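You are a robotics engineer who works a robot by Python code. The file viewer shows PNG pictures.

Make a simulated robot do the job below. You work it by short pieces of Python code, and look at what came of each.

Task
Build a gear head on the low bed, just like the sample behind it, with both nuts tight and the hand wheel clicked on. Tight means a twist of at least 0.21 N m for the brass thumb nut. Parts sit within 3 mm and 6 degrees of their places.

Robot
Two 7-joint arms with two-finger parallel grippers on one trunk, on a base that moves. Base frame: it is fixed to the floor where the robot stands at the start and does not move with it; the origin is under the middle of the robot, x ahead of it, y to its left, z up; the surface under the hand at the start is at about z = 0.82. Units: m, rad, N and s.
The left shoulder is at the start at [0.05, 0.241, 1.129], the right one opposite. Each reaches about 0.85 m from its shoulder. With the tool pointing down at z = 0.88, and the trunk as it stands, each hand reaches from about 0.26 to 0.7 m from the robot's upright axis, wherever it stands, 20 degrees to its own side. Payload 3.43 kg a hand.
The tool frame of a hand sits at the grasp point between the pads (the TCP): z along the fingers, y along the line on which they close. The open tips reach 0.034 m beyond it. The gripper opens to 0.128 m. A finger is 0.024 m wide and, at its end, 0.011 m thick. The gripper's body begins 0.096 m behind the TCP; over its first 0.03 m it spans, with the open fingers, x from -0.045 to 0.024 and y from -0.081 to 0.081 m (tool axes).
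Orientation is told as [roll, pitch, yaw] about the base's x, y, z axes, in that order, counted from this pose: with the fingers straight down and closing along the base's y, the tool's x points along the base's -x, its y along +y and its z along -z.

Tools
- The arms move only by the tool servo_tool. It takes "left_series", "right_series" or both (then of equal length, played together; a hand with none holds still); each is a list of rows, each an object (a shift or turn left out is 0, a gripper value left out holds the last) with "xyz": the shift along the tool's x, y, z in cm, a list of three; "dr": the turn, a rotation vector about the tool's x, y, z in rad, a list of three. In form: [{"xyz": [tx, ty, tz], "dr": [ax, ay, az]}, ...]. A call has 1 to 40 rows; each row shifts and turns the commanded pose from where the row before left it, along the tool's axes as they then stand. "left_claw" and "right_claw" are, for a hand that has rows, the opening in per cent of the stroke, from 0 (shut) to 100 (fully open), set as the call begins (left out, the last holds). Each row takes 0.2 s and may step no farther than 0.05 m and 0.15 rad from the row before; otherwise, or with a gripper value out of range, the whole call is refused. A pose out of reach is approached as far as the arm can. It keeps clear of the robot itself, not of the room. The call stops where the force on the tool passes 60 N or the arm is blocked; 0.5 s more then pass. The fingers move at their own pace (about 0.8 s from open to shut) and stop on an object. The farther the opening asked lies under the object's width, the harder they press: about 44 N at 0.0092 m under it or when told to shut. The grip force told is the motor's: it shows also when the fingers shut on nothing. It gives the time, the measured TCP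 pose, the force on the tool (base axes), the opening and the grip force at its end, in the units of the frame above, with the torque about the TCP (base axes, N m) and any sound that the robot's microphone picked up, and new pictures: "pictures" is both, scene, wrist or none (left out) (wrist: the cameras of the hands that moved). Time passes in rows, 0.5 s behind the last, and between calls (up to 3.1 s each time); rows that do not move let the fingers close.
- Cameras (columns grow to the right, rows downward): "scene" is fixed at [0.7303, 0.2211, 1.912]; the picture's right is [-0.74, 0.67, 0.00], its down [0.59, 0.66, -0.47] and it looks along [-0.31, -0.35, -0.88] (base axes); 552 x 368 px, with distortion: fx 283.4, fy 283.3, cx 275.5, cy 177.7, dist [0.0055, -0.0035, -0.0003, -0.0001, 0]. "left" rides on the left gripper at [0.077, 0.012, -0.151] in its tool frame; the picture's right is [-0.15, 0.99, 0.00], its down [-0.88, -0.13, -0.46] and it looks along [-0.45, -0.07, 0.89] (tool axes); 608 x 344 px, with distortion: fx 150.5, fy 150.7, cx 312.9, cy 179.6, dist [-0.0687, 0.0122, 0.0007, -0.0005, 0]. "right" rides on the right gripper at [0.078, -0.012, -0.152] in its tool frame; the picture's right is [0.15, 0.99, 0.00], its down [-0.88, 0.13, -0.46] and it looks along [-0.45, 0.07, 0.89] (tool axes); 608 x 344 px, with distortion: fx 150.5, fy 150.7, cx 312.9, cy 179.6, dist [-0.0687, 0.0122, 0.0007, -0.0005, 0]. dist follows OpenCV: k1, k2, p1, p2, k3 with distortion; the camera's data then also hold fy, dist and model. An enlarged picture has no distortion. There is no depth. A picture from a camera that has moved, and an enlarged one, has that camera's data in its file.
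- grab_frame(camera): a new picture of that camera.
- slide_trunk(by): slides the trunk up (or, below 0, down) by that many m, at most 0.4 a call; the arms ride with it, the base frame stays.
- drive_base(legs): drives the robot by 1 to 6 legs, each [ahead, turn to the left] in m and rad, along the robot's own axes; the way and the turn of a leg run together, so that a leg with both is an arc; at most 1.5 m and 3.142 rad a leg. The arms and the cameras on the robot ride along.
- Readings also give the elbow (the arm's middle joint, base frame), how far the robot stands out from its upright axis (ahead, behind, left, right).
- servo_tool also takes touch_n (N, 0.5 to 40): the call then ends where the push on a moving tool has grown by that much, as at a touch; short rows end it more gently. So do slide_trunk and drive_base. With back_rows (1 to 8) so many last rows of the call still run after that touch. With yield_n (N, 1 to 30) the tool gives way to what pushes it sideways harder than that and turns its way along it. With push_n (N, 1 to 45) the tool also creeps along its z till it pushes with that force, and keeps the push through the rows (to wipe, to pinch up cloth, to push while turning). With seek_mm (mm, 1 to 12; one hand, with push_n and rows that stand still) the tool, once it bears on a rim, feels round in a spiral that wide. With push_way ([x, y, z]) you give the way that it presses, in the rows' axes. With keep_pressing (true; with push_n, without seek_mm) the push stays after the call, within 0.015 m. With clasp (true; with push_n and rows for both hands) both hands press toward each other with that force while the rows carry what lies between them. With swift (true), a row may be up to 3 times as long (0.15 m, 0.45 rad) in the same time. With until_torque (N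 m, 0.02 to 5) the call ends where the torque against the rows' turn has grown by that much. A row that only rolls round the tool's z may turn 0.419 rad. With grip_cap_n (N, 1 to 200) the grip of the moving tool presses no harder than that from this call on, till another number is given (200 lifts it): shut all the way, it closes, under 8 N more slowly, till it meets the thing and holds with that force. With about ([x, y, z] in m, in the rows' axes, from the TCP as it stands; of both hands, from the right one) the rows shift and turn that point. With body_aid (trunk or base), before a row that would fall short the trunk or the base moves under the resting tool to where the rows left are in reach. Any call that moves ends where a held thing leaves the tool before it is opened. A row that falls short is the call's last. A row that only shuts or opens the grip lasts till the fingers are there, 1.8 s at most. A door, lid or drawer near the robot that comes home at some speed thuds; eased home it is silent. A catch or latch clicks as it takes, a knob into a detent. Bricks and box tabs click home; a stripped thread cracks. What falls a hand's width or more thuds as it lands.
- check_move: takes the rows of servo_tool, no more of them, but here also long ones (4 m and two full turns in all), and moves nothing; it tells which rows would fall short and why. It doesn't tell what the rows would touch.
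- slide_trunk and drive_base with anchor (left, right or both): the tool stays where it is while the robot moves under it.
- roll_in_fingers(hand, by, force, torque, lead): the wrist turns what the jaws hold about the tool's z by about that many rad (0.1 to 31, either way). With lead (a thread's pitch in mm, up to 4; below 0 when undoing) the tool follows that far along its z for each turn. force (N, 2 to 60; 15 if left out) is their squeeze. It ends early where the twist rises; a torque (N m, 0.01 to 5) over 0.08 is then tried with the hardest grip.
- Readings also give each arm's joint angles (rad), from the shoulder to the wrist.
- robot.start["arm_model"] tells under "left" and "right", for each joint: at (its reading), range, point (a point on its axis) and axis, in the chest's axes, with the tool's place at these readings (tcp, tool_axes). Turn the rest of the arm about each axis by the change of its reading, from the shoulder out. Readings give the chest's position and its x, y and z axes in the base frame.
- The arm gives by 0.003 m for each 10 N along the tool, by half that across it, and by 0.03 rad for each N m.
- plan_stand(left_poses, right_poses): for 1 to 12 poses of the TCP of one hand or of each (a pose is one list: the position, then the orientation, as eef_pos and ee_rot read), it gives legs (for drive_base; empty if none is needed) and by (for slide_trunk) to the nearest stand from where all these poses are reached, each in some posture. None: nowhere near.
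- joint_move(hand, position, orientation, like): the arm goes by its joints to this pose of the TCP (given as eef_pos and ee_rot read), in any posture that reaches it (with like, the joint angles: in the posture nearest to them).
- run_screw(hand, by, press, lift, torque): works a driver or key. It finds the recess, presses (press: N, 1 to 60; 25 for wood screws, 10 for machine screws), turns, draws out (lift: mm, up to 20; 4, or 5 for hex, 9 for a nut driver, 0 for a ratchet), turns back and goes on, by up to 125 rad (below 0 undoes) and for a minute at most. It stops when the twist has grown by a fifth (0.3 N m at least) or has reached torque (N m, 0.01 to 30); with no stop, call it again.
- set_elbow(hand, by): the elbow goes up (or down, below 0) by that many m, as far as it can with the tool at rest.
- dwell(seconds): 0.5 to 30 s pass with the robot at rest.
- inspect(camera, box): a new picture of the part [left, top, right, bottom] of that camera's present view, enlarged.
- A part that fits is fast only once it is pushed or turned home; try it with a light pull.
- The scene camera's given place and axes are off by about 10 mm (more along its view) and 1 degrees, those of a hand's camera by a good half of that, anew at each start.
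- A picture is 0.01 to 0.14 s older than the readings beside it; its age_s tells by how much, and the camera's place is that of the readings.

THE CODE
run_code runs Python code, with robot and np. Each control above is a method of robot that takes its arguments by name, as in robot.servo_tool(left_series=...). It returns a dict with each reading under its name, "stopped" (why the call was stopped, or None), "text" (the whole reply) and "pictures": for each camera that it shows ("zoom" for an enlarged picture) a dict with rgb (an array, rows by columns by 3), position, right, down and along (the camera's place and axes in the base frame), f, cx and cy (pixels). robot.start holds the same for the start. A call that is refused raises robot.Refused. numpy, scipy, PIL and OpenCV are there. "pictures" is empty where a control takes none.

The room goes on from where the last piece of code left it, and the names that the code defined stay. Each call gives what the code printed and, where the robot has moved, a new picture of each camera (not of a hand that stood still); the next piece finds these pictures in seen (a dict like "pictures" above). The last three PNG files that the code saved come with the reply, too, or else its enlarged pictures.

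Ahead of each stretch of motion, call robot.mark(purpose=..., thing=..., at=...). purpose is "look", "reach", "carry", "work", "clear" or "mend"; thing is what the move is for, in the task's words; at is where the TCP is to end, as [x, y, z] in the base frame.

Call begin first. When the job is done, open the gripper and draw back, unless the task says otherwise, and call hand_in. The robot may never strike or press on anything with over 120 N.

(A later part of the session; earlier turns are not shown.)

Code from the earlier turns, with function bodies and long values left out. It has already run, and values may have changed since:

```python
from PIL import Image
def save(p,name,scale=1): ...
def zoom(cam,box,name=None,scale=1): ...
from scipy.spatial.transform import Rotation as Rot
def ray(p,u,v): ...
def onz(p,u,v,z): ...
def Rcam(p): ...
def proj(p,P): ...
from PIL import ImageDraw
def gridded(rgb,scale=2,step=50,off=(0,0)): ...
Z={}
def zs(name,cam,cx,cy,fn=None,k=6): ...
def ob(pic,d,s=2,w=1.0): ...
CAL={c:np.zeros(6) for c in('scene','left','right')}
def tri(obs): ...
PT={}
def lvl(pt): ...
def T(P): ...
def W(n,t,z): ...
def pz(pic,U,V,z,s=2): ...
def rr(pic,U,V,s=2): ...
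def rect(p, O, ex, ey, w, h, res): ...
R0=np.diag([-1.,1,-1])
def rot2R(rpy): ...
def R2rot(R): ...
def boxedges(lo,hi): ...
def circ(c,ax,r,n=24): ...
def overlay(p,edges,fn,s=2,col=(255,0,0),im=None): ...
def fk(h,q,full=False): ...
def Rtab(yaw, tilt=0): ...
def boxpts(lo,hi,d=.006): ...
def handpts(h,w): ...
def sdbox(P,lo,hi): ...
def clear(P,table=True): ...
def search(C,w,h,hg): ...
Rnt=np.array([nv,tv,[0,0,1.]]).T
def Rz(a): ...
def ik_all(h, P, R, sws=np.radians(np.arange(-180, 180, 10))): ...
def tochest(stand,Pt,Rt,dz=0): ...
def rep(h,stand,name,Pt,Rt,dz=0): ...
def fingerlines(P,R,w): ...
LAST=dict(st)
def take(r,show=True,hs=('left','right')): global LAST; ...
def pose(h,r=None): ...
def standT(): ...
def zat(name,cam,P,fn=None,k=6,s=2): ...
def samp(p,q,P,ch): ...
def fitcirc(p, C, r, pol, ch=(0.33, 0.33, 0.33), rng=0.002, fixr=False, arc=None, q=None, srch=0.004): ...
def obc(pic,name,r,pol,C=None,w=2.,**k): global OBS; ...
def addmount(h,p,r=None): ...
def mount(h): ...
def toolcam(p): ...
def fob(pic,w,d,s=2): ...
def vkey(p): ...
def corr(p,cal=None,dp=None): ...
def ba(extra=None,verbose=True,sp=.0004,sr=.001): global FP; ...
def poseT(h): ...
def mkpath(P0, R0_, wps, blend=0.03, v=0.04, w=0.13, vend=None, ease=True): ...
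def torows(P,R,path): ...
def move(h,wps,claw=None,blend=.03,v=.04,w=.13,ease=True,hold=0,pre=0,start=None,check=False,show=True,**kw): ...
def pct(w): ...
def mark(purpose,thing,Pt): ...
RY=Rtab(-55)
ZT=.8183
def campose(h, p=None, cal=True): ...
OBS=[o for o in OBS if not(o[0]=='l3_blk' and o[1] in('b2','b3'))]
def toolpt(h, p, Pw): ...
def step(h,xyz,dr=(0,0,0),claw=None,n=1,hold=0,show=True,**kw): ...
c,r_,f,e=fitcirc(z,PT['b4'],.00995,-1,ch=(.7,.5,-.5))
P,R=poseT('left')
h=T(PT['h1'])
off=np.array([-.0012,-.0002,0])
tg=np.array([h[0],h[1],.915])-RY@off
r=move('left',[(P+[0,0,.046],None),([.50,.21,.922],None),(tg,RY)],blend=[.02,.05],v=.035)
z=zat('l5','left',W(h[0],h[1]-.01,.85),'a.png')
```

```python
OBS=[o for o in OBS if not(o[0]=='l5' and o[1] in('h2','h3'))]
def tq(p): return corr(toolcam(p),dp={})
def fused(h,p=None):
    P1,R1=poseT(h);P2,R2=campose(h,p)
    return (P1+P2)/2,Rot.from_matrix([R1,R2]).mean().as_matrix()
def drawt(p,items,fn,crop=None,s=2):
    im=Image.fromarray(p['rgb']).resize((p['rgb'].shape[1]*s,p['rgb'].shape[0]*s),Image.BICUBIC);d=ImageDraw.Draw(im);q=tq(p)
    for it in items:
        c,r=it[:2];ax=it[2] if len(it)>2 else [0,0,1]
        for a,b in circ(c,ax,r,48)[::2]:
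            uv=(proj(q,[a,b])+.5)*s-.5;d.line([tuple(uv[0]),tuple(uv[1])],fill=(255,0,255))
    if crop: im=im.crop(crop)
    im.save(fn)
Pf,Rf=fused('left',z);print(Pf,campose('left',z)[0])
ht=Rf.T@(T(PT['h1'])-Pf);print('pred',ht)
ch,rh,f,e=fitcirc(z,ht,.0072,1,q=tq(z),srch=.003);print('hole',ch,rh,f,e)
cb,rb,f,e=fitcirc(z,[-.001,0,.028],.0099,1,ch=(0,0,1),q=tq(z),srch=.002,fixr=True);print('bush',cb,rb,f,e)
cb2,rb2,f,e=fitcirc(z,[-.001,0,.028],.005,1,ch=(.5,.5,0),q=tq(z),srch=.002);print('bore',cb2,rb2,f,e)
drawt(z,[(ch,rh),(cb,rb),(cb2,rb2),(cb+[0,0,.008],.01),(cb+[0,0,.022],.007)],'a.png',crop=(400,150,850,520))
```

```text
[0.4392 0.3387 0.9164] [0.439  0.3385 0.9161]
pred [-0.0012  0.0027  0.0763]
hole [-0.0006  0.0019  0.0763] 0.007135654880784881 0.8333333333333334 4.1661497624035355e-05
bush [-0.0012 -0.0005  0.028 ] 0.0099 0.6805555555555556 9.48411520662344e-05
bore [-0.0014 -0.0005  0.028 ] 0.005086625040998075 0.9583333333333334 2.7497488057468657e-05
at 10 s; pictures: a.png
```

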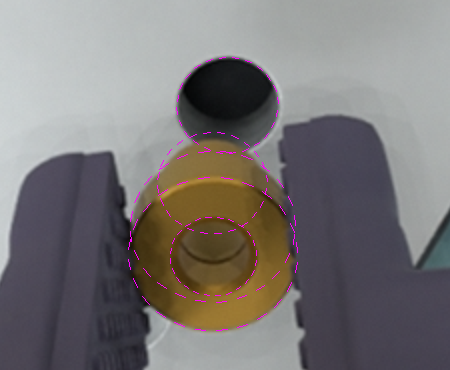

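```python
def rowsof(l): return [dict(xyz=[round(float(a)*100,4) for a in x[:3]],dr=[float(a) for a in x[3:6]] if len(x)>3 else [0,0,0]) for x in l]
def go(h,l,claw=None,show=True,**kw):
    a={h+'_series':rowsof(l)}
    if claw is not None: a[h+'_claw']=float(claw)
    return take(robot.servo_tool(**a,**kw),show,hs=(h,))
d=ch-(cb+cb2)/2
r=go('left',[[d[0],d[1],.012],[0,0,.011],[0,0,.003]]+[[0,0,.002]]*10,touch_n=8)
z=zat('l6','left',W(h[0],h[1]-.01,.85),'a.png');addmount('left',z);print(fused('left',z)[0])
```

```text
t=12.3 stopped=stopped in row 8 (left hand): the force on the tool changed by as much as was asked; the commanded pose now lies on the row's line, as far along as the tool got base=[-0.0062, 0.0016, -0.663] chest=[-0.0003, 0.0005, 1.1275]
 left: T=[0.4421 0.3417 0.8878] rpy=[ -0.29  -0.06 -54.99] w=0.0186 g=43.7 F=[-1.4, -2.1, -0.6] M=[-0.12, 0.07, 0.0] q=[ 1.76  1.69 -1.77  2.07  1.55 -1.58 -0.28] elb=[0.198 0.514 1.122]
  > left joints allow a turn about the tool's z of: [2.618, -3.142]
  > stopped in row 8 (left hand): the force on the tool changed by as much as was asked; the commanded pose now lies on the row's line, as far along as the tool got
[0.4418 0.3416 0.8874]
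at 12 s; pictures: scene, left, a.png
```

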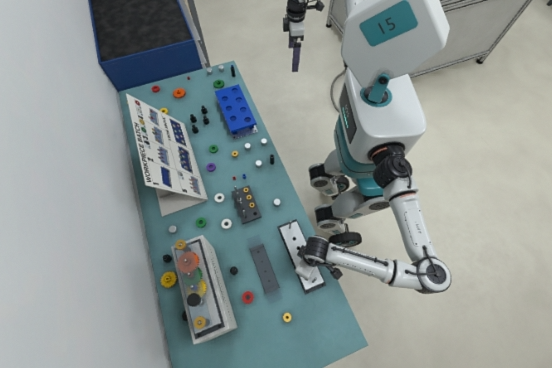

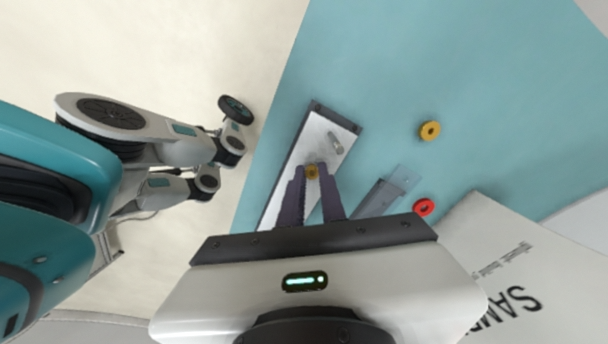

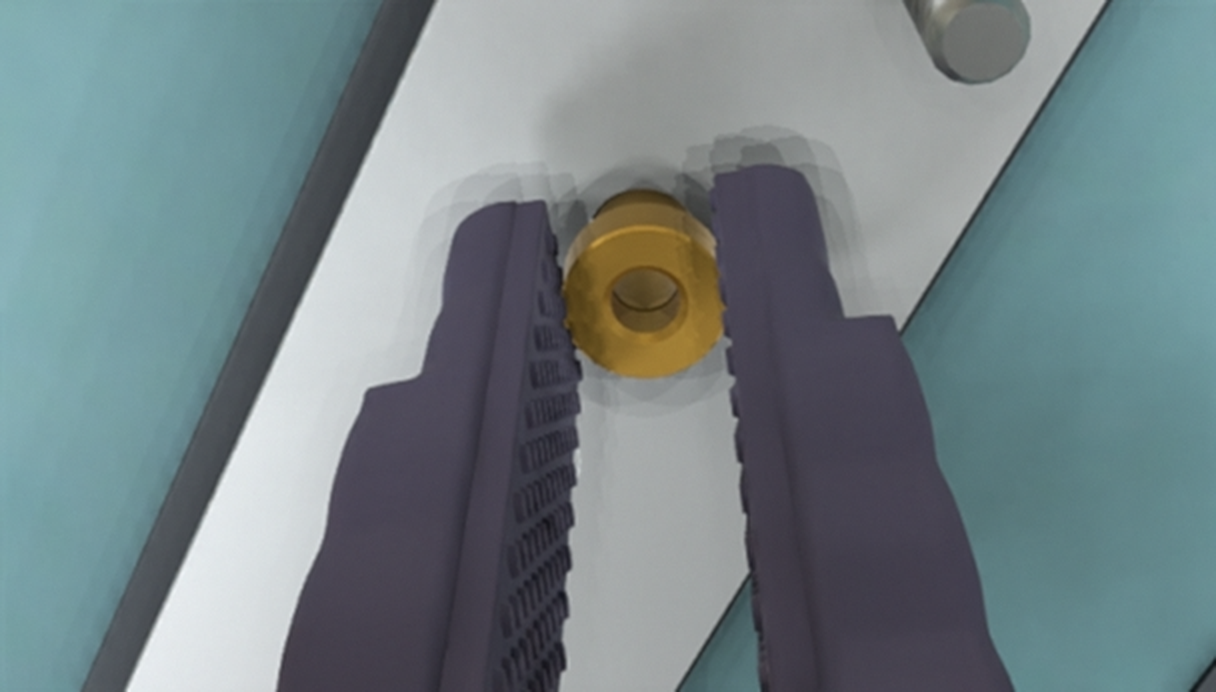

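```python
mark('work','brass bush',[h[0],h[1],.876])
r=go('left',[[-.0003,-.0008,0]],show=False)
r=go('left',[[0,0,0]]*3,push_n=20,seek_mm=2)
z=zat('l7','left',W(h[0],h[1]-.01,.85),'a.png');addmount('left',z);print(fused('left',z)[0])
```

```text
t=30.2 stopped=None base=[-0.0062, 0.0015, -0.663] chest=[-0.0015, -0.0005, 1.1274]
 left: T=[0.4418 0.3409 0.8758] rpy=[  0.11  -0.4  -56.31] w=0.0186 g=43.9 F=[-1.1, -4.4, 8.3] M=[-0.13, 0.05, -0.01] q=[ 1.64  1.7  -1.69  2.07  1.54 -1.52 -0.3 ] elb=[0.196 0.516 1.126]
  > left_mean force: [-1.53, 0.11, 7.26]
  > right_mean force: [-0.05, -0.03, 0.04]
  > left joints allow a turn about the tool's z of: [2.618, -3.142]
  > the left tool went since the first touch: [-0.0003, 0.0004, -0.0001]
[0.4414 0.3408 0.8761]
at 30 s; pictures: scene, left, a.png
```

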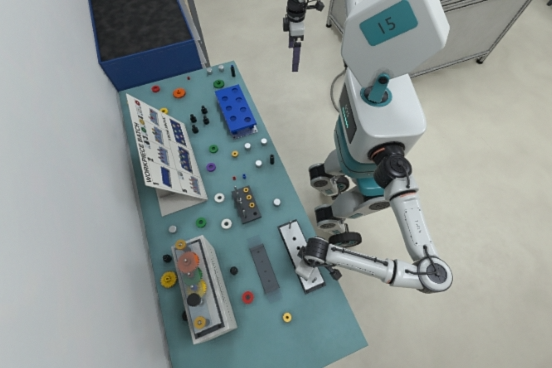

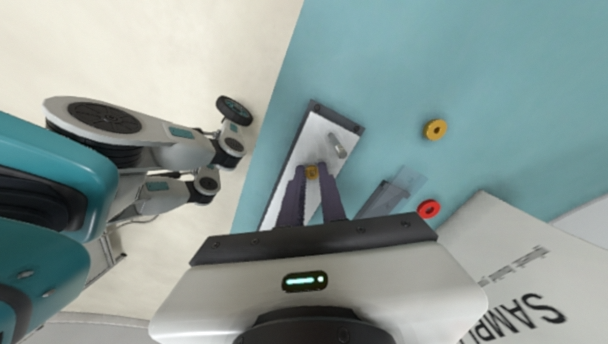

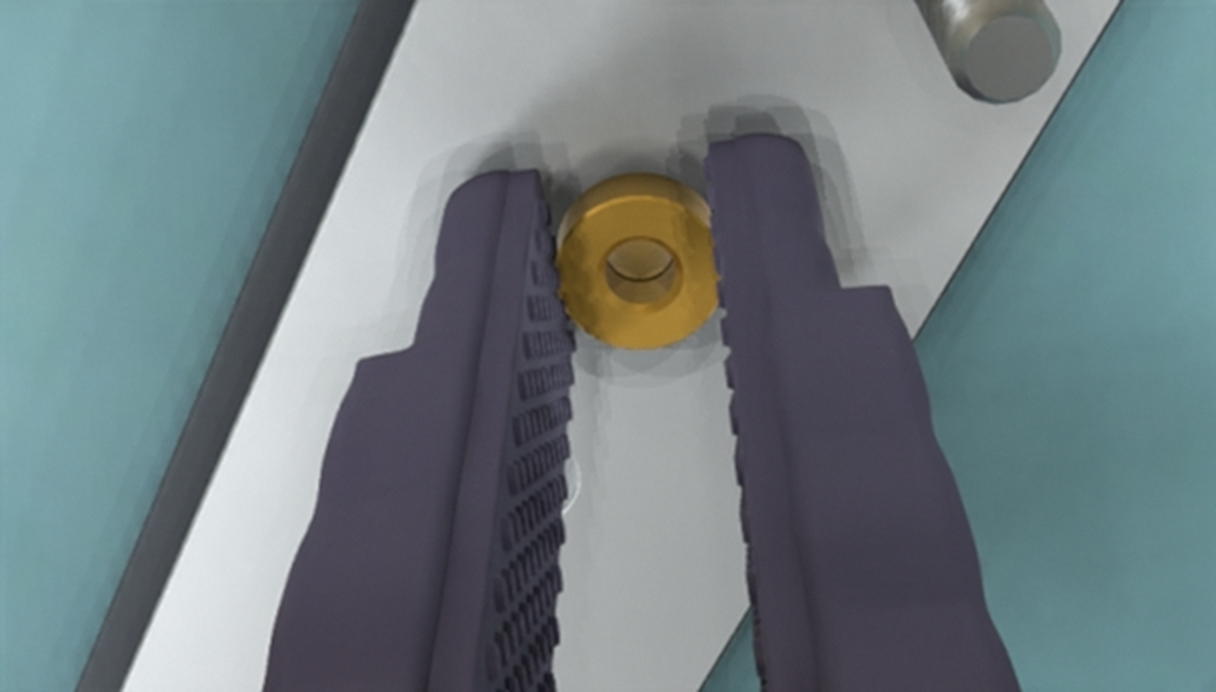

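```python
# obstacle model (table axes): upright cylinders n,t,r,ztop
def cyl(name,r,dz=0,z=None):
    p=T(PT[name]);return [p[0],p[1],r,(p[2] if z is None else z)+dz]
CY={n:cyl(n,.0042) for n in('studL','studR')}
for i,n in enumerate(('s1','s2','s3','s4')):
    b=T(PT['b%d'%(i+1)]);CY[n]=[b[0]+.04,b[1],.0042,.9215 if n=='s2' else .9075]
CY['pin2']=[CY['s2'][0],CY['s2'][1],.0105,.852]
for n in('b1','b2','b3'): CY[n]=cyl(n,.01)
CY['B1']=cyl('h1',.01,.008)
for n,r_ in(('red1',.006),('blue1',.006),('tubeA',.009),('nutA',.015),('nutB',.015),('C1',.015),('C5',.015),('C6',.015),('tubeB',.009),('blue2',.006),('red2',.006),('W1',.018),('W2',.018)): CY[n]=cyl(n,r_)
for n,(U,V) in dict(C2=(634,377),C3=(770,337),C4=(725,519)).items():
    p=T(pz('zs6',U,V,ZT+.024));CY[n]=[p[0],p[1],.015,p[2]]
BX=dict(plate=([.406,.168,0],[.478,.412,.84]),block=([.525,-.053,0],[.606,.096,.8343]),cover=([.563,.162,0],[.611,.407,.842]),fix=([.39,-.575,0],[.52,-.3,.875]),table=([.35,-.8,0],[.97,.64,ZT]),ped=([.739,.143,0],[.844,.434,1.004]),smp=([.75,.158,0],[.832,.422,1.135]),wall=([.972,-2,0],[2,2,3]))
def sdcyl(P,c):
    a=np.hypot(P[:,0]-c[0],P[:,1]-c[1])-c[2];b=P[:,2]-c[3]
    return np.hypot(np.maximum(a,0),np.maximum(b,0))+np.minimum(np.maximum(a,b),0)
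def clearance(h,wps,w,held=None,blend=.03,skip=(),start=None,top=4):
    P,R=start if start is not None else fused(h)
    H=handpts(h,w)
    if held is not None: H=np.vstack([H,held])
    best={}
    for i,(P1,R1) in enumerate(mkpath(P,R,wps,blend,.004,.03,ease=False)):
        Q=P1+H@R1.T
        for n,c in CY.items():
            if n not in skip and np.hypot(c[0]-P1[0],c[1]-P1[1])<.35:
                d=sdcyl(Q,c).min()
                if d<best.get(n,(9,))[0]: best[n]=(d,i)
        for n,(lo,hi) in BX.items():
            if n not in skip:
                d=sdbox(Q,lo,hi).min()
                if d<best.get(n,(9,))[0]: best[n]=(d,i)
    o=sorted(best.items(),key=lambda a:a[1][0])[:top];print('clear mm:',[(n,round(float(d)*1000,1),j) for n,(d,j) in o],'of',i)
    return o[0][1][0]
def heldcyl(r,z0,z1,c=(0,0)): return np.array([[c[0]+r*np.cos(a),c[1]+r*np.sin(a),z] for a in np.linspace(0,6.28,16) for z in np.linspace(z0,z1,6)])
def mv(h,wps,**k): return move(h,wps,start=fused(h),**k)
P,R=fused('left');b=T(PT['b3'])
wps=[(P+[0,0,.035],None),([.495,.20,.925],None),([.515,.075,.925],None),([b[0],b[1],.905],RY),([b[0],b[1],.8725],RY)]
bl=[.015,.05,.03,.012]
if clearance('left',wps,.029,blend=bl,skip=('B1','b3','plate'))>.0025:
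    mark('reach','brass bush',wps[-1][0])
    r=mv('left',wps,claw=pct(.029),pre=1,blend=bl,v=.035)
    z=zat('l8','left',PT['b3'],'a.png');addmount('left',z);Pf,Rf=fused('left',z)
    ht=Rf.T@(T(PT['b3'])-Pf);c,r_,f,e=fitcirc(z,ht,.0099,-1,ch=(.7,.5,-.5),q=tq(z));print(Pf,ht,c,r_,f)
```

```text
clear mm: [('block', 4.2, 96), ('s3', 6.8, 91), ('b2', 8.0, 95), ('studR', 15.9, 45)] of 96
t=33.8 stopped=None base=[-0.0063, 0.0016, -0.663] chest=[-0.0021, 0.0002, 1.1308]
 left: T=[0.55   0.0411 0.877 ] rpy=[ -0.63   0.11 -54.07] w=0.0297 g=1.0 F=[-3.2, 3.0, 22.1] M=[0.04, 0.42, -0.04] q=[ 1.57  0.68 -1.63  1.53  1.58 -1.51  0.22] elb=[0.415 0.311 1.13 ]
  > left joints allow a turn about the tool's z of: [3.142, -2.793]
  rows 14 err mm [4.8 1.7 4.5] deg [-0.27  0.58  0.93]
[0.5497 0.0414 0.8773] [ 0.001  -0.0045  0.0331] [-0.0004 -0.0068  0.0331] 0.009175022342580268 0.6666666666666666
at 34 s; pictures: scene, left, a.png
```

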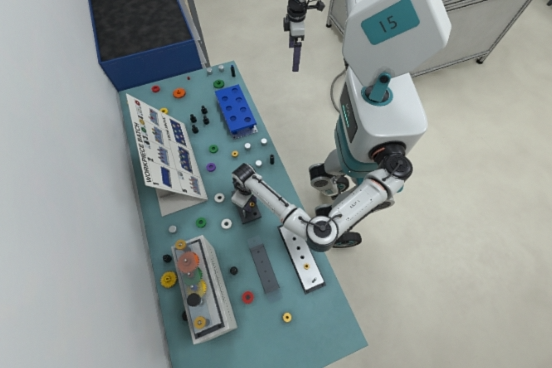

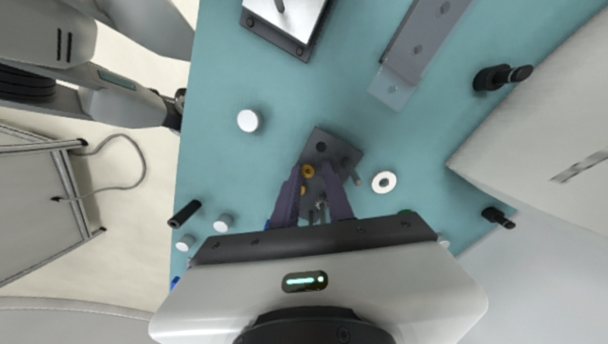

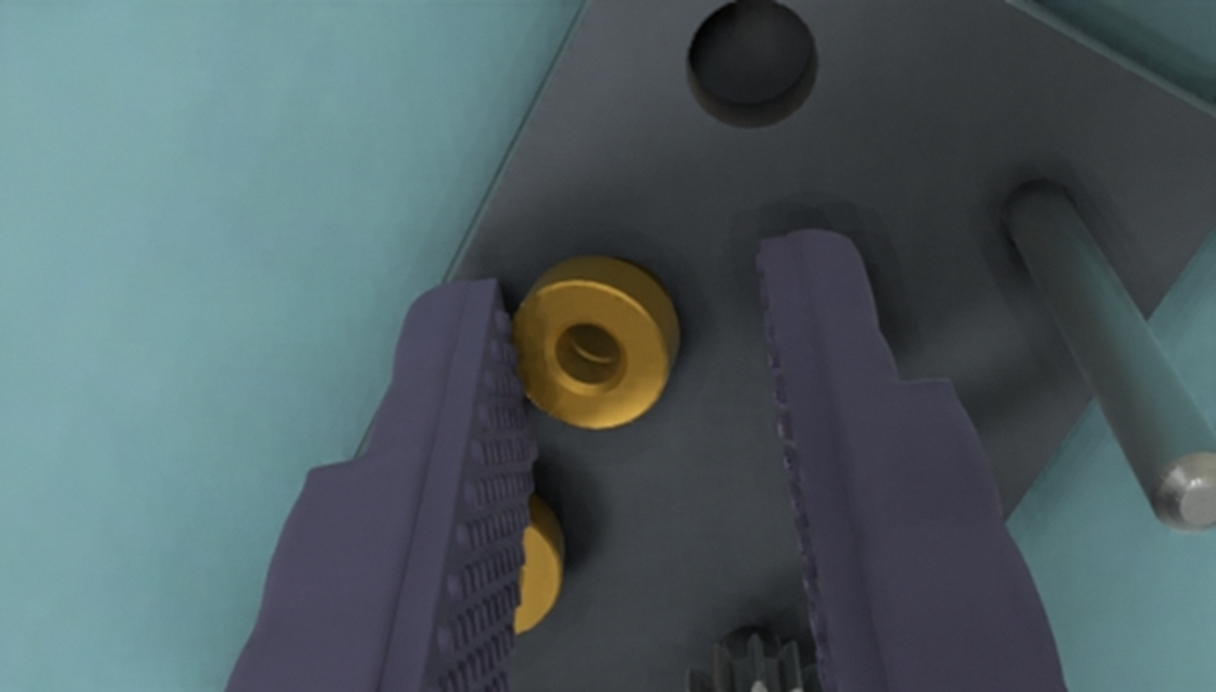

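```python
mark('mend','brass bush',[b[0],b[1],.883])
r=go('left',[[0,0,-.006],[0,0,-.006],[.001,-.0045,0]])
z=zat('l9','left',PT['b3'],'a.png');addmount('left',z);Pf,Rf=fused('left',z)
ht=Rf.T@(T(PT['b3'])-Pf);c,r_,f,e=fitcirc(z,ht,.0099,-1,ch=(.7,.5,-.5),q=tq(z));print(Pf,ht,c,r_,f)
```

```text
t=34.8 stopped=None base=[-0.0062, 0.0016, -0.663] chest=[0.0, -0.0006, 1.1304]
 left: T=[0.5452 0.0423 0.8789] rpy=[ -0.17   0.4  -53.84] w=0.0294 g=0.0 F=[0.3, 0.2, 0.2] M=[-0.02, 0.02, 0.01] q=[ 1.57  0.68 -1.63  1.56  1.58 -1.52  0.24] elb=[0.415 0.311 1.13 ]
  > left joints allow a turn about the tool's z of: [3.142, -2.618]
[0.5452 0.0426 0.8789] [-0.0027 -0.0017  0.0346] [-0.0024 -0.0005  0.0346] 0.00996331610044966 0.9722222222222222
at 35 s; pictures: scene, left, a.png
```

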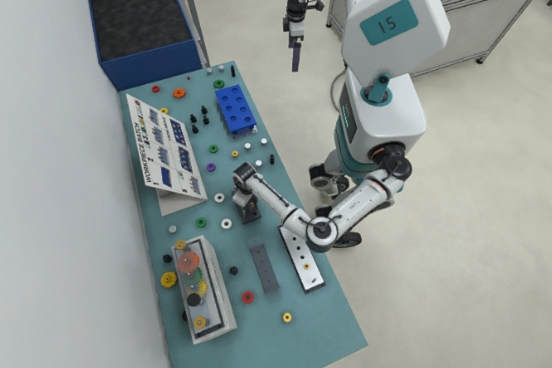

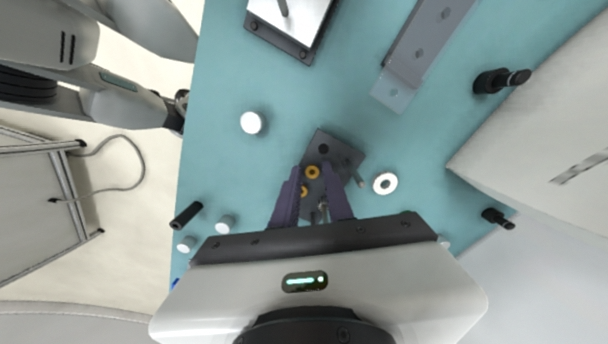

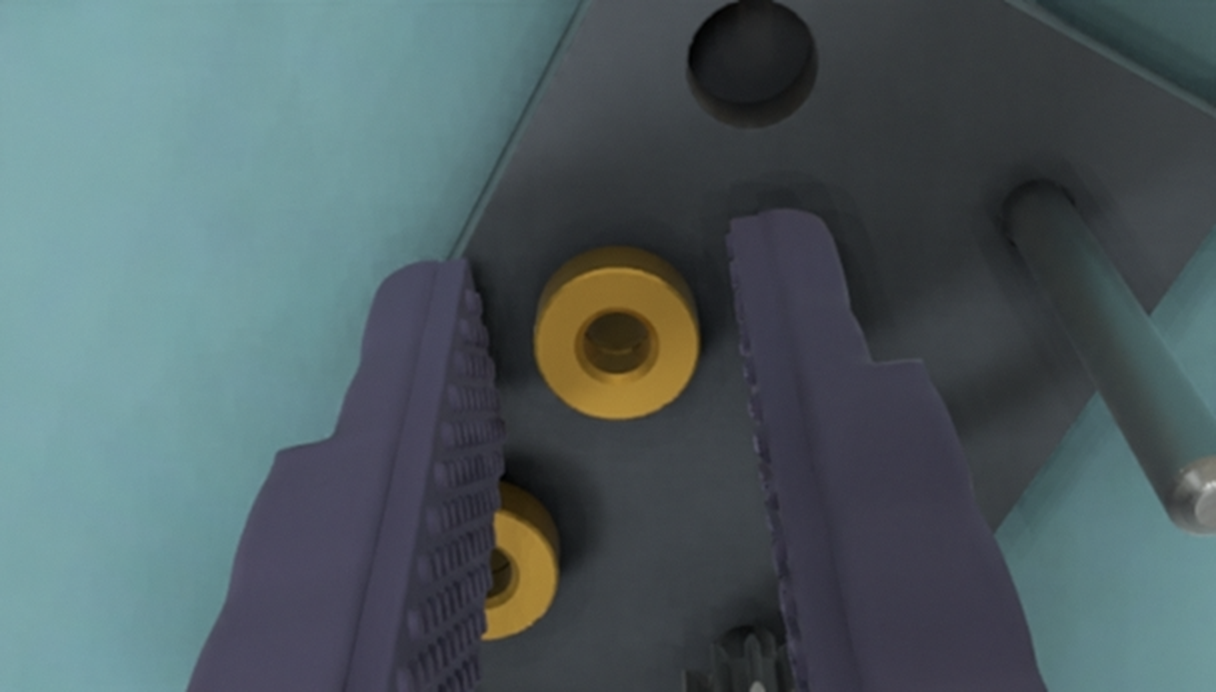

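```python
YOFF={'left':-.0004,'right':0.}
def align(h,c,zt,Rn,Pf,Rf,x=0.):
    # TCP target (table axes) that puts tool-frame point c at (x,YOFF,zt) with orientation Rn
    return Pf+Rf@np.array(c)-Rn@np.array([x,YOFF[h],zt])
def shut(h,cap=None,**k):
    if cap: k['grip_cap_n']=cap
    return go(h,[[0,0,0]],claw=0,**k)
mark('reach','brass bush',[b[0],b[1],.872])
tg=align('left',c,.0277,RY,Pf,Rf)
r=move('left',[(tg,RY)],start=(Pf,Rf))
r=shut('left')
def seebush(h,name='tmp',fn=None):
    P,R=poseT(h);z=zat(name,h,Rnt@(P+R@[0,0,.04]),fn);addmount(h,z)
    cb,rb,f,e=fitcirc(z,[0,0,.028],.00508,1,ch=(.5,.5,0),q=tq(z),srch=.003);print('held bore',cb,round(rb,5),round(f,2))
    return z,cb
z,cb=seebush('left',fn='a.png');print(fused('left',z)[0])
```

```text
t=35.5 stopped=None base=[-0.0062, 0.0016, -0.663] chest=[-0.0001, -0.0006, 1.1305]
 left: T=[0.546  0.0408 0.8719] rpy=[ -0.06   0.11 -54.7 ] w=0.0294 g=0.0 F=[1.0, -0.7, -0.5] M=[0.0, 0.01, -0.04] q=[ 1.56  0.68 -1.63  1.56  1.56 -1.51  0.23] elb=[0.416 0.31  1.126]
  > left joints allow a turn about the tool's z of: [3.142, -2.793]
  rows 2 err mm [-0.3  0.1 -0.1] deg [0.06 0.11 0.3 ]
t=36.3 stopped=None base=[-0.0062, 0.0016, -0.663] chest=[0.0, -0.0006, 1.1305]
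 left: T=[0.5461 0.0409 0.8718] rpy=[ -0.06   0.11 -54.7 ] w=0.0189 g=44.4 F=[0.1, 0.5, -0.1] M=[-0.02, -0.02, 0.0] q=[ 1.56  0.68 -1.63  1.57  1.56 -1.51  0.23] elb=[0.416 0.312 1.128]
  > left_mean force: [-0.22, 0.15, -0.05]
  > right_mean force: [0.02, 0.0, -0.11]
  > left joints allow a turn about the tool's z of: [3.142, -2.793]
held bore [-0.001  -0.0007  0.028 ] 0.0041 0.92
[0.5463 0.04   0.8715]
at 36 s; pictures: scene, left, a.png
```

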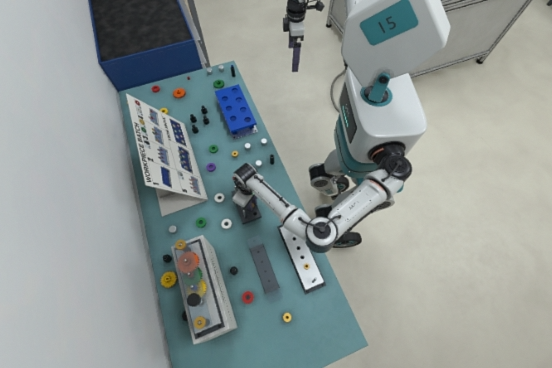

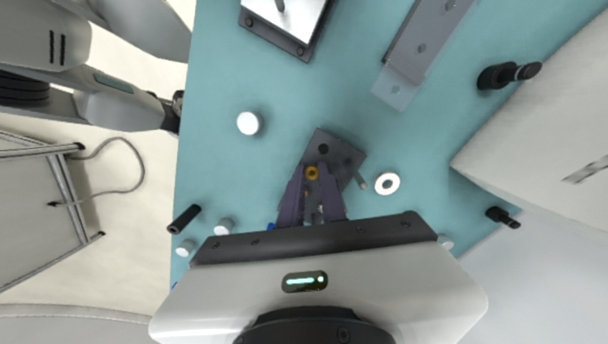

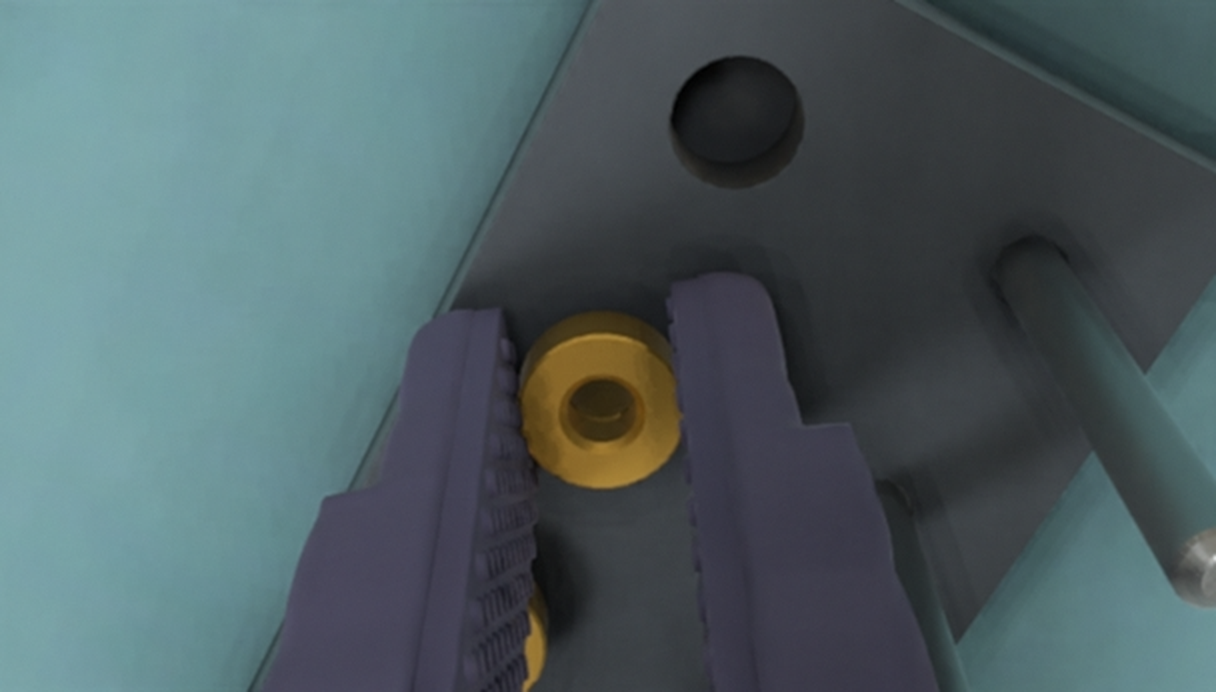

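```python
def bush_carry(hn,zt):
    P,R=fused('left');hh=T(PT[hn]);zs_=.84+.008+zt   # TCP height when seated
    tg=np.array([hh[0],hh[1],zs_+.012+.018])-RY@np.array([-.001,0,0])
    wps=[(P+[0,0,.045],None),([.51,P[1]+.035,.93],None),([.497,min(.2,hh[1]-.02),.93],None),(tg+[0,0,.02],RY),(tg,RY)]
    bl=[.015,.03,.04,.012]
    if clearance('left',wps,.019,held=np.vstack([heldcyl(.01,.028,.036),heldcyl(.007,.036,.048)]),blend=bl,skip=('block',))<.004: return
    mark('carry','brass bush',[hh[0],hh[1],zs_])
    mv('left',wps,blend=bl,v=.035)
    return bush_see(hn,zt)
def bush_see(hn,zt):
    P,R=poseT('left');z=zat('tmp','left',Rnt@(P+R@[0,0,.04]));addmount('left',z);Pf,Rf=fused('left',z)
    ht=Rf.T@(T(PT[hn])-Pf)
    ch,rh,f,e=fitcirc(z,ht,.00715,1,q=tq(z),srch=.003,fixr=True);print('hole',ch,'pred',ht,round(f,2))
    cb,rb,f,e=fitcirc(z,[-.001,0,zt],.0099,1,ch=(0,0,1),q=tq(z),srch=.002,fixr=True);print('bush',cb,round(f,2))
    cb2,rb2,f,e=fitcirc(z,cb,.00508,1,ch=(.5,.5,0),q=tq(z),srch=0,rng=.0007);print('bore',cb2,rb2,round(f,2))
    drawt(z,[(ch,rh),(cb,rb),(cb2,rb2)],'a.png',crop=(400,150,850,520))
    return z,Pf,Rf,ch,(cb+cb2)/2
CY.pop('b3')
out=bush_carry('h2',.0274)
```

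```text
clear mm: [('b2', 7.3, 0), ('s3', 7.8, 1), ('table', 9.1, 0), ('plate', 17.4, 87)] of 87
t=39.2 stopped=None base=[-0.0062, 0.0016, -0.663] chest=[-0.0002, -0.0001, 1.1252]
 left: T=[0.4409 0.3068 0.9057] rpy=[ -0.11   0.11 -55.16] w=0.0189 g=43.9 F=[0.4, -0.4, 0.1] M=[0.02, 0.0, -0.01] q=[ 1.66  1.61 -1.61  2.11  1.6  -1.62 -0.15] elb=[0.225 0.508 1.125]
  > left joints allow a turn about the tool's z of: [2.793, -3.142]
  rows 12 err mm [-0.4  2.6  0.3] deg [ 0.03  0.16 -0.16]
hole [-0.0016 -0.0021  0.0656] pred [-0.0027 -0.0009  0.0656] 0.67
bush [-0.0013 -0.0007  0.0274] 0.67
bore [-0.0014 -0.0007  0.0274] 0.005106934217609646 0.9
at 39 s; pictures: scene, left, a.png
```

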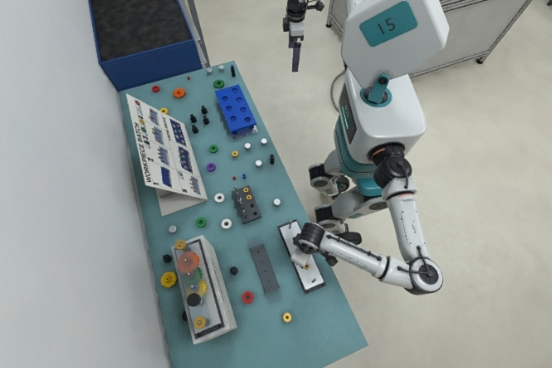

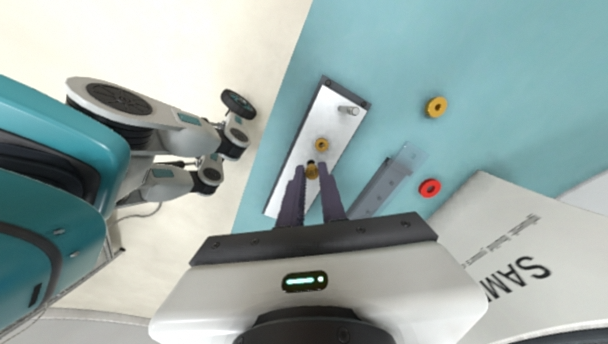

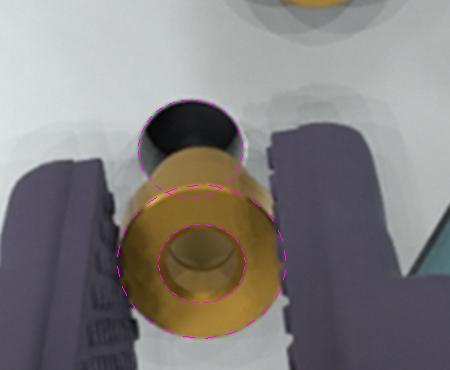

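```python
def bush_in(out,zt):
    z,Pf,Rf,ch,cb=out;d=ch-cb;tot=ch[2]-zt-.008
    gap=tot-.012
    n=int(round((tot+.004-(gap-.002))/.003))
    r=go('left',[[d[0],d[1],gap*.45],[0,0,gap*.55-.002]]+[[0,0,.003]]*n,touch_n=12)
    print('TCP',fused('left')[0],'seat',.848+zt)
bush_in(out,.0274)
```

```text
t=41.3 stopped=None base=[-0.0062, 0.0016, -0.661] chest=[-0.0011, 0.0003, 1.1277]
 left: T=[0.4413 0.3047 0.8734] rpy=[  0.     0.17 -55.16] w=0.0189 g=42.8 F=[-3.3, 3.2, 8.7] M=[0.04, 0.01, -0.01] q=[ 1.59  1.6  -1.65  2.11  1.54 -1.52 -0.15] elb=[0.225 0.51  1.126]
  > left joints allow a turn about the tool's z of: [2.793, -3.142]
TCP [0.4419 0.3041 0.8746] seat 0.8754
at 41 s; pictures: scene, left
```

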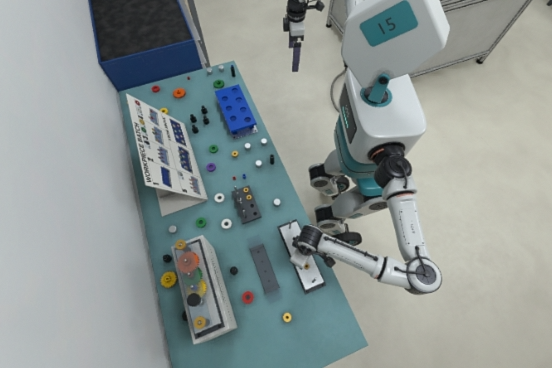

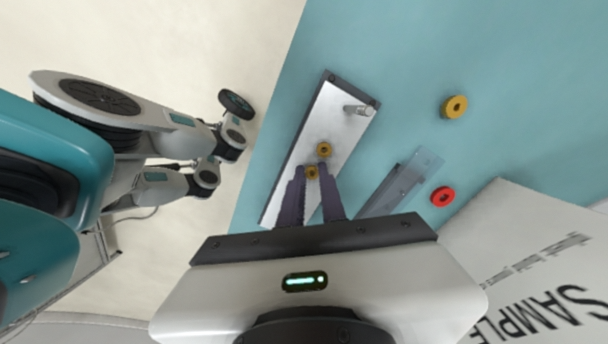

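```python
def cmdest(h):
    P,R=fused(h);F=Rnt.T@np.array(LAST.get(h+'_mean force',LAST[h+'_ft_force']));Ft=R.T@F
    if np.linalg.norm(F)<2.5: return P,R
    return P-R@(Ft*[.00015,.00015,.0003]),R
def mv(h,wps,**k): return move(h,wps,start=cmdest(h),**k)
def bush_reach(bn):
    P,R=fused('left');b=T(PT[bn])
    wps=[(P+[0,0,.035],None),([.495,min(.2,P[1]-.015),.925],None),([.505,b[1]+.04,.925],None),([b[0]-.002,b[1],.912],RY),([b[0],b[1],.888],RY)]
    bl=[.015,.05,.03,.012]
    if clearance('left',wps,.031,blend=bl,skip=('plate',bn))<.004: return
    mark('reach','brass bush',[b[0],b[1],.872])
    mv('left',wps,claw=pct(.031),pre=1,blend=bl,v=.035)
    z=zat('tmp','left',PT[bn]);addmount('left',z);Pf,Rf=fused('left',z)
    ht=Rf.T@(b-Pf);c,r_,f,e=fitcirc(z,ht,.0099,-1,ch=(.7,.5,-.5),q=tq(z));print(ht,c,r_,f)
    drawt(z,[(c,r_)],'b.png',crop=(400,150,850,520))
    return Pf,Rf,c,r_,f
def bush_grip(o):
    Pf,Rf,c,r_,f=o
    assert f>.8 and abs(r_-.0099)<.0003
    move('left',[(align('left',c,.0277,RY,Pf,Rf),RY)],start=(Pf,Rf),v=.012,show=False)
    shut('left');return fused('left')[0][2]-.8444
o=bush_reach('b2');CY['B2']=cyl('h2',.01,.008)
zt=bush_grip(o);print(zt);CY.pop('b2')
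assert .017<LAST['left_gripper_width']<.021
out=bush_carry('h3',zt)
```

```text
clear mm: [('pin2', 2.9, 94), ('s2', 6.7, 94), ('B1', 7.3, 0), ('studR', 12.5, 37)] of 94
Traceback (most recent call last):
  File "code37", line 24, in <module>
    zt=bush_grip(o);print(zt);CY.pop('b2')
  File "code37", line 19, in bush_grip
    Pf,Rf,c,r_,f=o
    ^^^^^^^^^^^^
TypeError: cannot unpack non-iterable NoneType object
at 41 s; pictures: none, as the robot has not moved
```

```python
CY['B2']=cyl('h2',.01,.008)
def shaft_reach(sn,grip=.045,via=None):
    P,R=fused('left');s=CY[sn];zg=s[3]-.001-grip+.034
    wps=[(P+[0,0,.04],None)]+(via or [([.49,.2,.985],None)])+[([s[0],s[1],s[3]+.034+.04],RY),([s[0],s[1],s[3]+.034+.008],RY)]
    bl=[.02]+[.06]*(len(wps)-3)+[.025]
    if clearance('left',wps,.024,blend=bl,skip=('plate',sn))<.004: return
    mark('reach','shaft',[s[0],s[1],zg])
    mv('left',wps,claw=pct(.026),pre=1,blend=bl,v=.04)
    z=zat('sh_'+sn,'left',W(s[0],s[1],s[3]-.03),'a.png');addmount('left',z)
    return z
z=shaft_reach('s2')
```

```text
clear mm: [('B2', 1.6, 0), ('B1', 6.9, 0), ('s1', 25.7, 102), ('s3', 25.7, 102)] of 102
at 41 s; pictures: none, as the robot has not moved
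```

```python
_clear=clearance
def clearance(h,wps,w,skip=(),**k):
    P,R=fused(h);sk=tuple(skip)+tuple(n for n,c in CY.items() if np.hypot(c[0]-P[0],c[1]-P[1])<.005)
    return _clear(h,wps,w,skip=sk,**k)
z=shaft_reach('s2')
```

```text
clear mm: [('B1', 6.9, 0), ('s1', 25.7, 102), ('s3', 25.7, 102), ('table', 26.2, 0)] of 102
t=45.3 stopped=None base=[-0.0062, 0.0016, -0.663] chest=[0.0002, -0.0011, 1.1264]
 left: T=[0.5868 0.0045 0.9636] rpy=[  0.11   0.   -55.16] w=0.0256 g=0.1 F=[0.5, -0.4, -0.2] M=[-0.02, 0.0, -0.01] q=[ 1.69  0.49 -1.53  1.26  1.64 -1.7   0.11] elb=[0.423 0.253 1.162]
  > left joints allow a turn about the tool's z of: [2.967, -2.793]
  rows 14 err mm [1.8 1.1 0.1] deg [ 0.07 -0.09 -0.16]
at 45 s; pictures: scene, left, a.png
```

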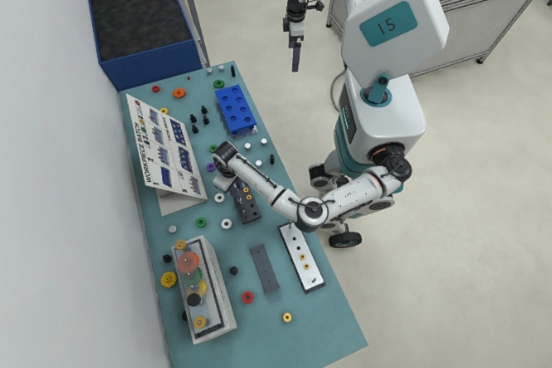

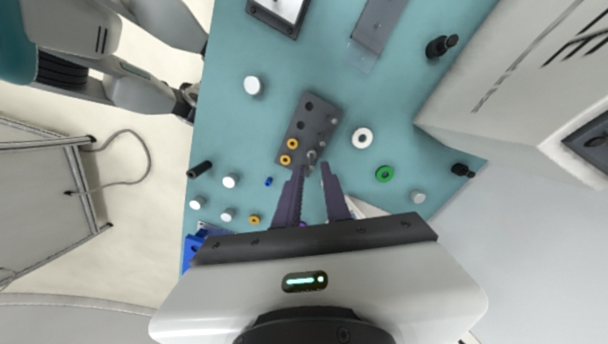

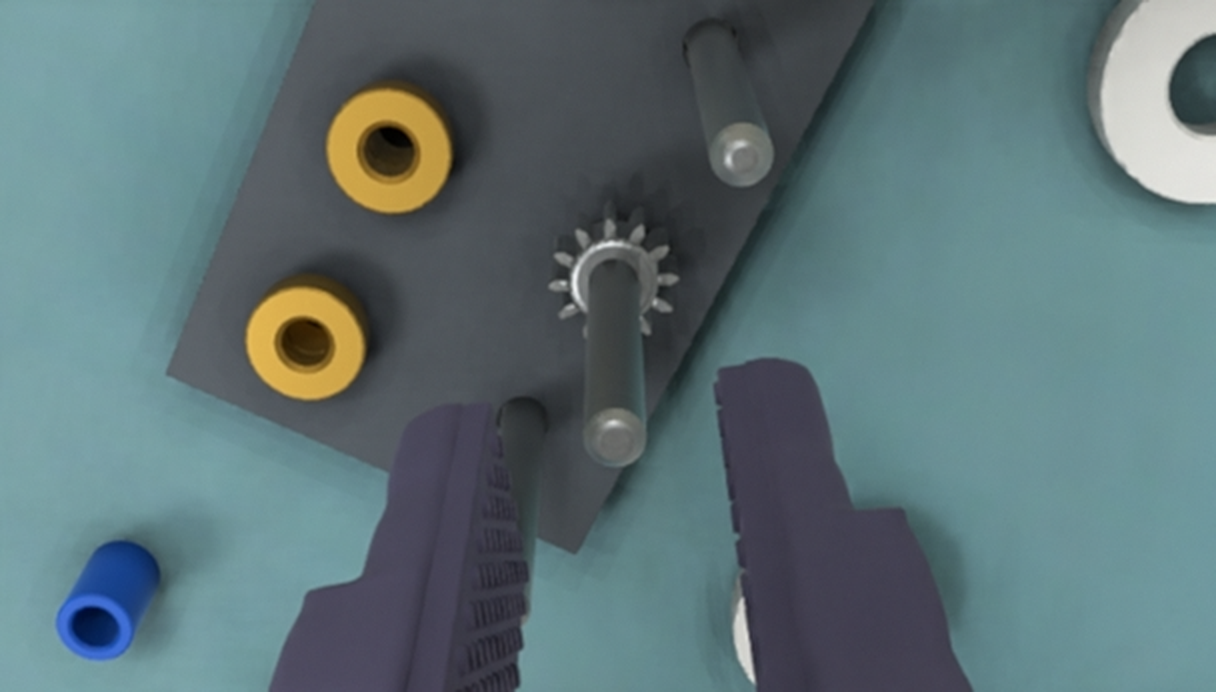

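```python
ob('sh_s2',dict(s2=(615,439),s3=(741,160),blue1=(96,627),k1=(166,373),k2=(576,554),pin=(614,283)))
ob('zs5',dict(pin=(429,397)));ob('l2_blk',dict(pin=(641,545),s3=(745,523)));ob('r_blk',dict(pin=(621,507)));ob('r1_blk',dict(pin=(680,391)))
obc('sh_s2','b1',.00995,-1,ch=(.7,.5,-.5));obc('sh_s2','b2',.00995,-1,ch=(.7,.5,-.5))
ba(lvl,verbose=False)
for n in('s1','s2','s3','s4','pin','b1','b2','k1','blue1','h1','h2','h3','h4'): print(n,T(PT[n]))
Pf,Rf=fused('left',z)
def tpix(p,U,V,zt,s=2):
    return onz(tq(p),(U+.5)/s-.5,(V+.5)/s-.5,zt)
a=tpix(z,615,439,Pf[2]-PT['s2'][2]);b=tpix(z,614,283,Pf[2]-PT['pin'][2]);print(a,b,CAL['left'])
```

```text
sh_s2 b1 d [ 1.4  -0.35] r 9.84 inl 1.0 rms 0.08
sh_s2 b2 d [ 1.33 -0.29] r 9.85 inl 1.0 rms 0.06
s1 [ 0.5851 -0.0322  0.9057]
s2 [0.5854 0.0039 0.9199]
s3 [0.5856 0.0395 0.9056]
s4 [0.5855 0.0758 0.9061]
pin [0.5855 0.0038 0.8551]
b1 [ 0.5451 -0.032   0.844 ]
b2 [0.5453 0.0041 0.8439]
k1 [ 0.5252 -0.0517  0.8339]
blue1 [ 0.5308 -0.1007  0.8416]
h1 [0.4418 0.34   0.8395]
h2 [0.4417 0.304  0.8395]
h3 [0.4415 0.268  0.8395]
h4 [0.4413 0.229  0.8394]
[ 0.0004 -0.0004  0.0442] [ 0.0001 -0.0005  0.1089] [ 0.0002 -0.0028 -0.0144 -0.0012  0.0081  0.0076]
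at 45 s; pictures: none, as the robot has not moved
```

```python
c=(a+b)/2;c[2]=a[2]
move('left',[(align('left',c,-.011,RY,Pf,Rf),RY)],start=(Pf,Rf),v=.025,show=False)
shut('left');Pg=fused('left')[0];print('grip at',Pg)
CY.pop('s2');CY.pop('pin2')
def shaft_carry(hn,zb,extra=None):
    # zb: tool z of the shaft's lower end
    P,R=fused('left');hh=T(PT[hn]);tg=np.array([hh[0],hh[1],.8475+.016+zb])
    zc=tg[2]+.022
    wps=[([P[0],P[1],zc-.008],None),([.53,P[1]+.05,zc],None),([.497,min(.2,hh[1]-.02),zc],None),(tg+[0,0,.02],RY),(tg,RY)]
    bl=[.02,.03,.04,.012];held=heldcyl(.004,0,zb)
    if extra is not None: held=np.vstack([held,extra])
    if clearance('left',wps,.008,held=held,blend=bl,skip=('block','table'))<.006: return
    mark('carry','shaft',[hh[0],hh[1],.828+zb])
    mv('left',wps,blend=bl,v=.035)
    P,R=poseT('left');z=zat('tmp','left',Rnt@(P+R@[0,0,.06]),'a.png');addmount('left',z)
    return z
zb=Pg[2]-.821
z=shaft_carry('h1',zb,heldcyl(.0105,Pg[2]-.855,Pg[2]-.843))
```

```text
t=47.3 stopped=None base=[-0.0062, 0.0016, -0.663] chest=[-0.0001, -0.0006, 1.1279]
 left: T=[0.5858 0.0029 0.9078] rpy=[ -0.34  -0.46 -55.1 ] w=0.0069 g=44.0 F=[0.3, -0.5, 0.1] M=[0.02, -0.05, -0.01] q=[ 1.61  0.52 -1.57  1.3   1.6  -1.58  0.12] elb=[0.427 0.259 1.135]
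  > left_mean force: [0.41, -0.04, 0.07]
  > right_mean force: [-0.06, -0.35, 0.12]
  > left joints allow a turn about the tool's z of: [3.142, -2.793]
grip at [0.5858 0.0033 0.9086]
clear mm: [('s3', 12.3, 18), ('s1', 12.7, 0), ('B1', 15.5, 109), ('b2', 20.5, 0)] of 109
t=50.7 stopped=None base=[-0.0062, 0.0016, -0.663] chest=[-0.0005, 0.0001, 1.1241]
 left: T=[0.4402 0.3399 0.9537] rpy=[  0.29   0.23 -54.87] w=0.0069 g=43.9 F=[-0.4, 0.4, -0.3] M=[0.03, 0.03, -0.03] q=[ 1.68  1.66 -1.45  2.06  1.67 -1.78 -0.25] elb=[0.203 0.512 1.125]
  > left joints allow a turn about the tool's z of: [2.618, -3.142]
  rows 15 err mm [-1.6 -0.1  2.6] deg [ 0.35 -0.1   0.13]
at 51 s; pictures: scene, left, a.png
```

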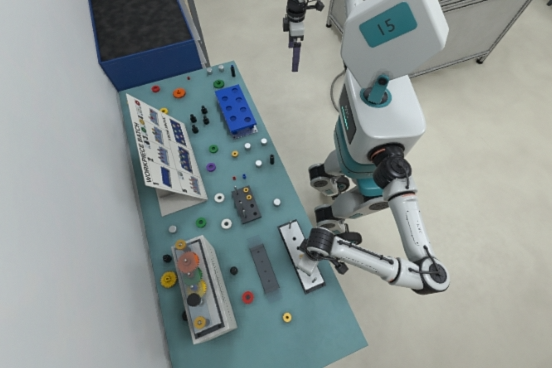

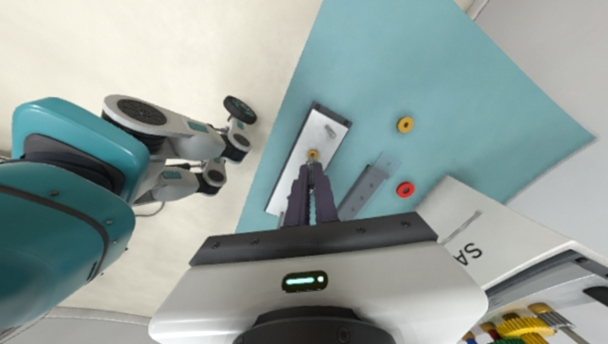

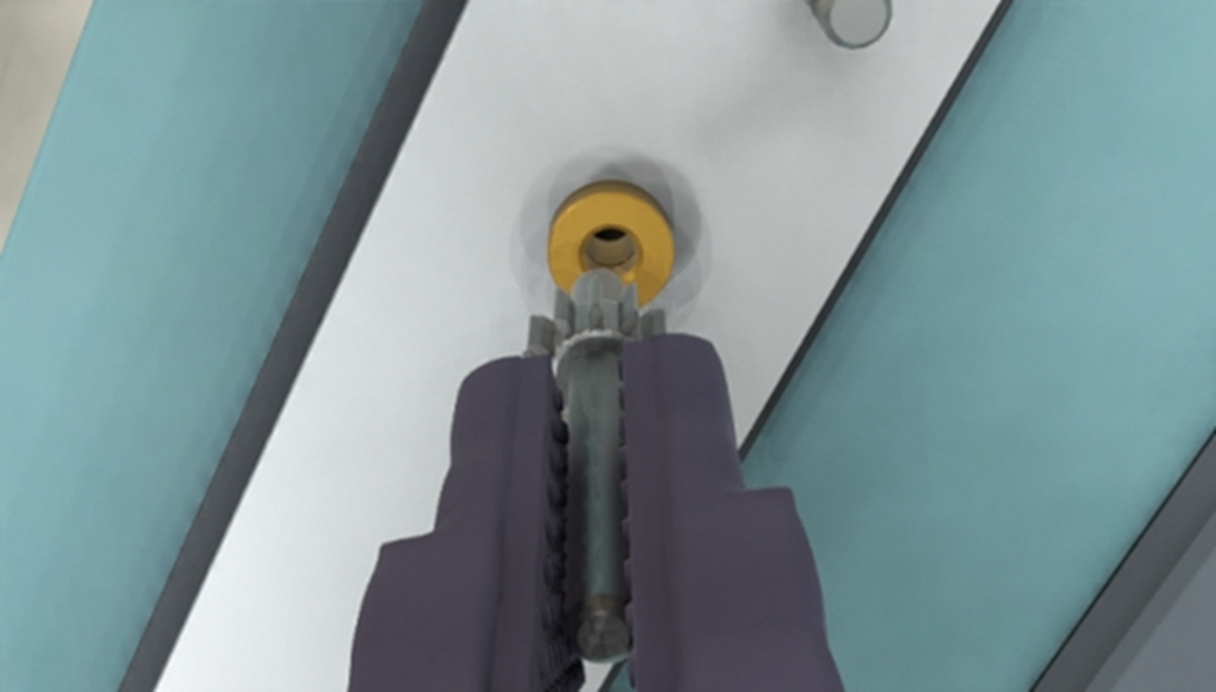

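```python
def seebore(h,z,hn,ztop=.8475):
    Pf,Rf=fused(h,z);p=T(PT[hn]);p[2]=ztop;ht=Rf.T@(p-Pf)
    c1,r1,f1,_=fitcirc(z,ht,.0099,1,ch=(0,0,1),q=tq(z),srch=.003,fixr=True)
    c2,r2,f2,_=fitcirc(z,c1,.0051,1,ch=(.5,.5,0),q=tq(z),srch=.0012,rng=.0007,fixr=True)
    print('pred',ht,'rim',c1,round(f1,2),'bore',c2,round(f2,2));return Pf,Rf,c1,c2
Pf,Rf,c1,c2=seebore('left',z,'h1')
top=tpix(z,603,637,-.0113);print('top',top)
lo=tpix(z,598,269.5,zb-.002)-[.004,0,0];print('low',lo)
print(np.degrees(Rot.from_matrix(Rf@R0).as_euler('xyz')),np.degrees(Rot.from_matrix(campose('left',z)[1]@R0).as_euler('xyz')))
drawt(z,[(c1,.0099),(c2,.0051),(lo,.004),(top,.002),(np.array([top[0],top[1],Pg[2]-.855]),.0105)],'a.png',crop=(800,300,1600,1350),s=4)
```

```text
pred [-0.001   0.0015  0.1067] rim [0.0009 0.0018 0.1067] 0.53 bore [-0.0011  0.0015  0.1067] 0.68
top [-0.0011 -0.0003 -0.0113]
low [-0.0002  0.0003  0.0856]
[  0.2278   0.2329 -54.8737] [  0.1691   0.2366 -54.8747]
at 51 s; pictures: a.png
```

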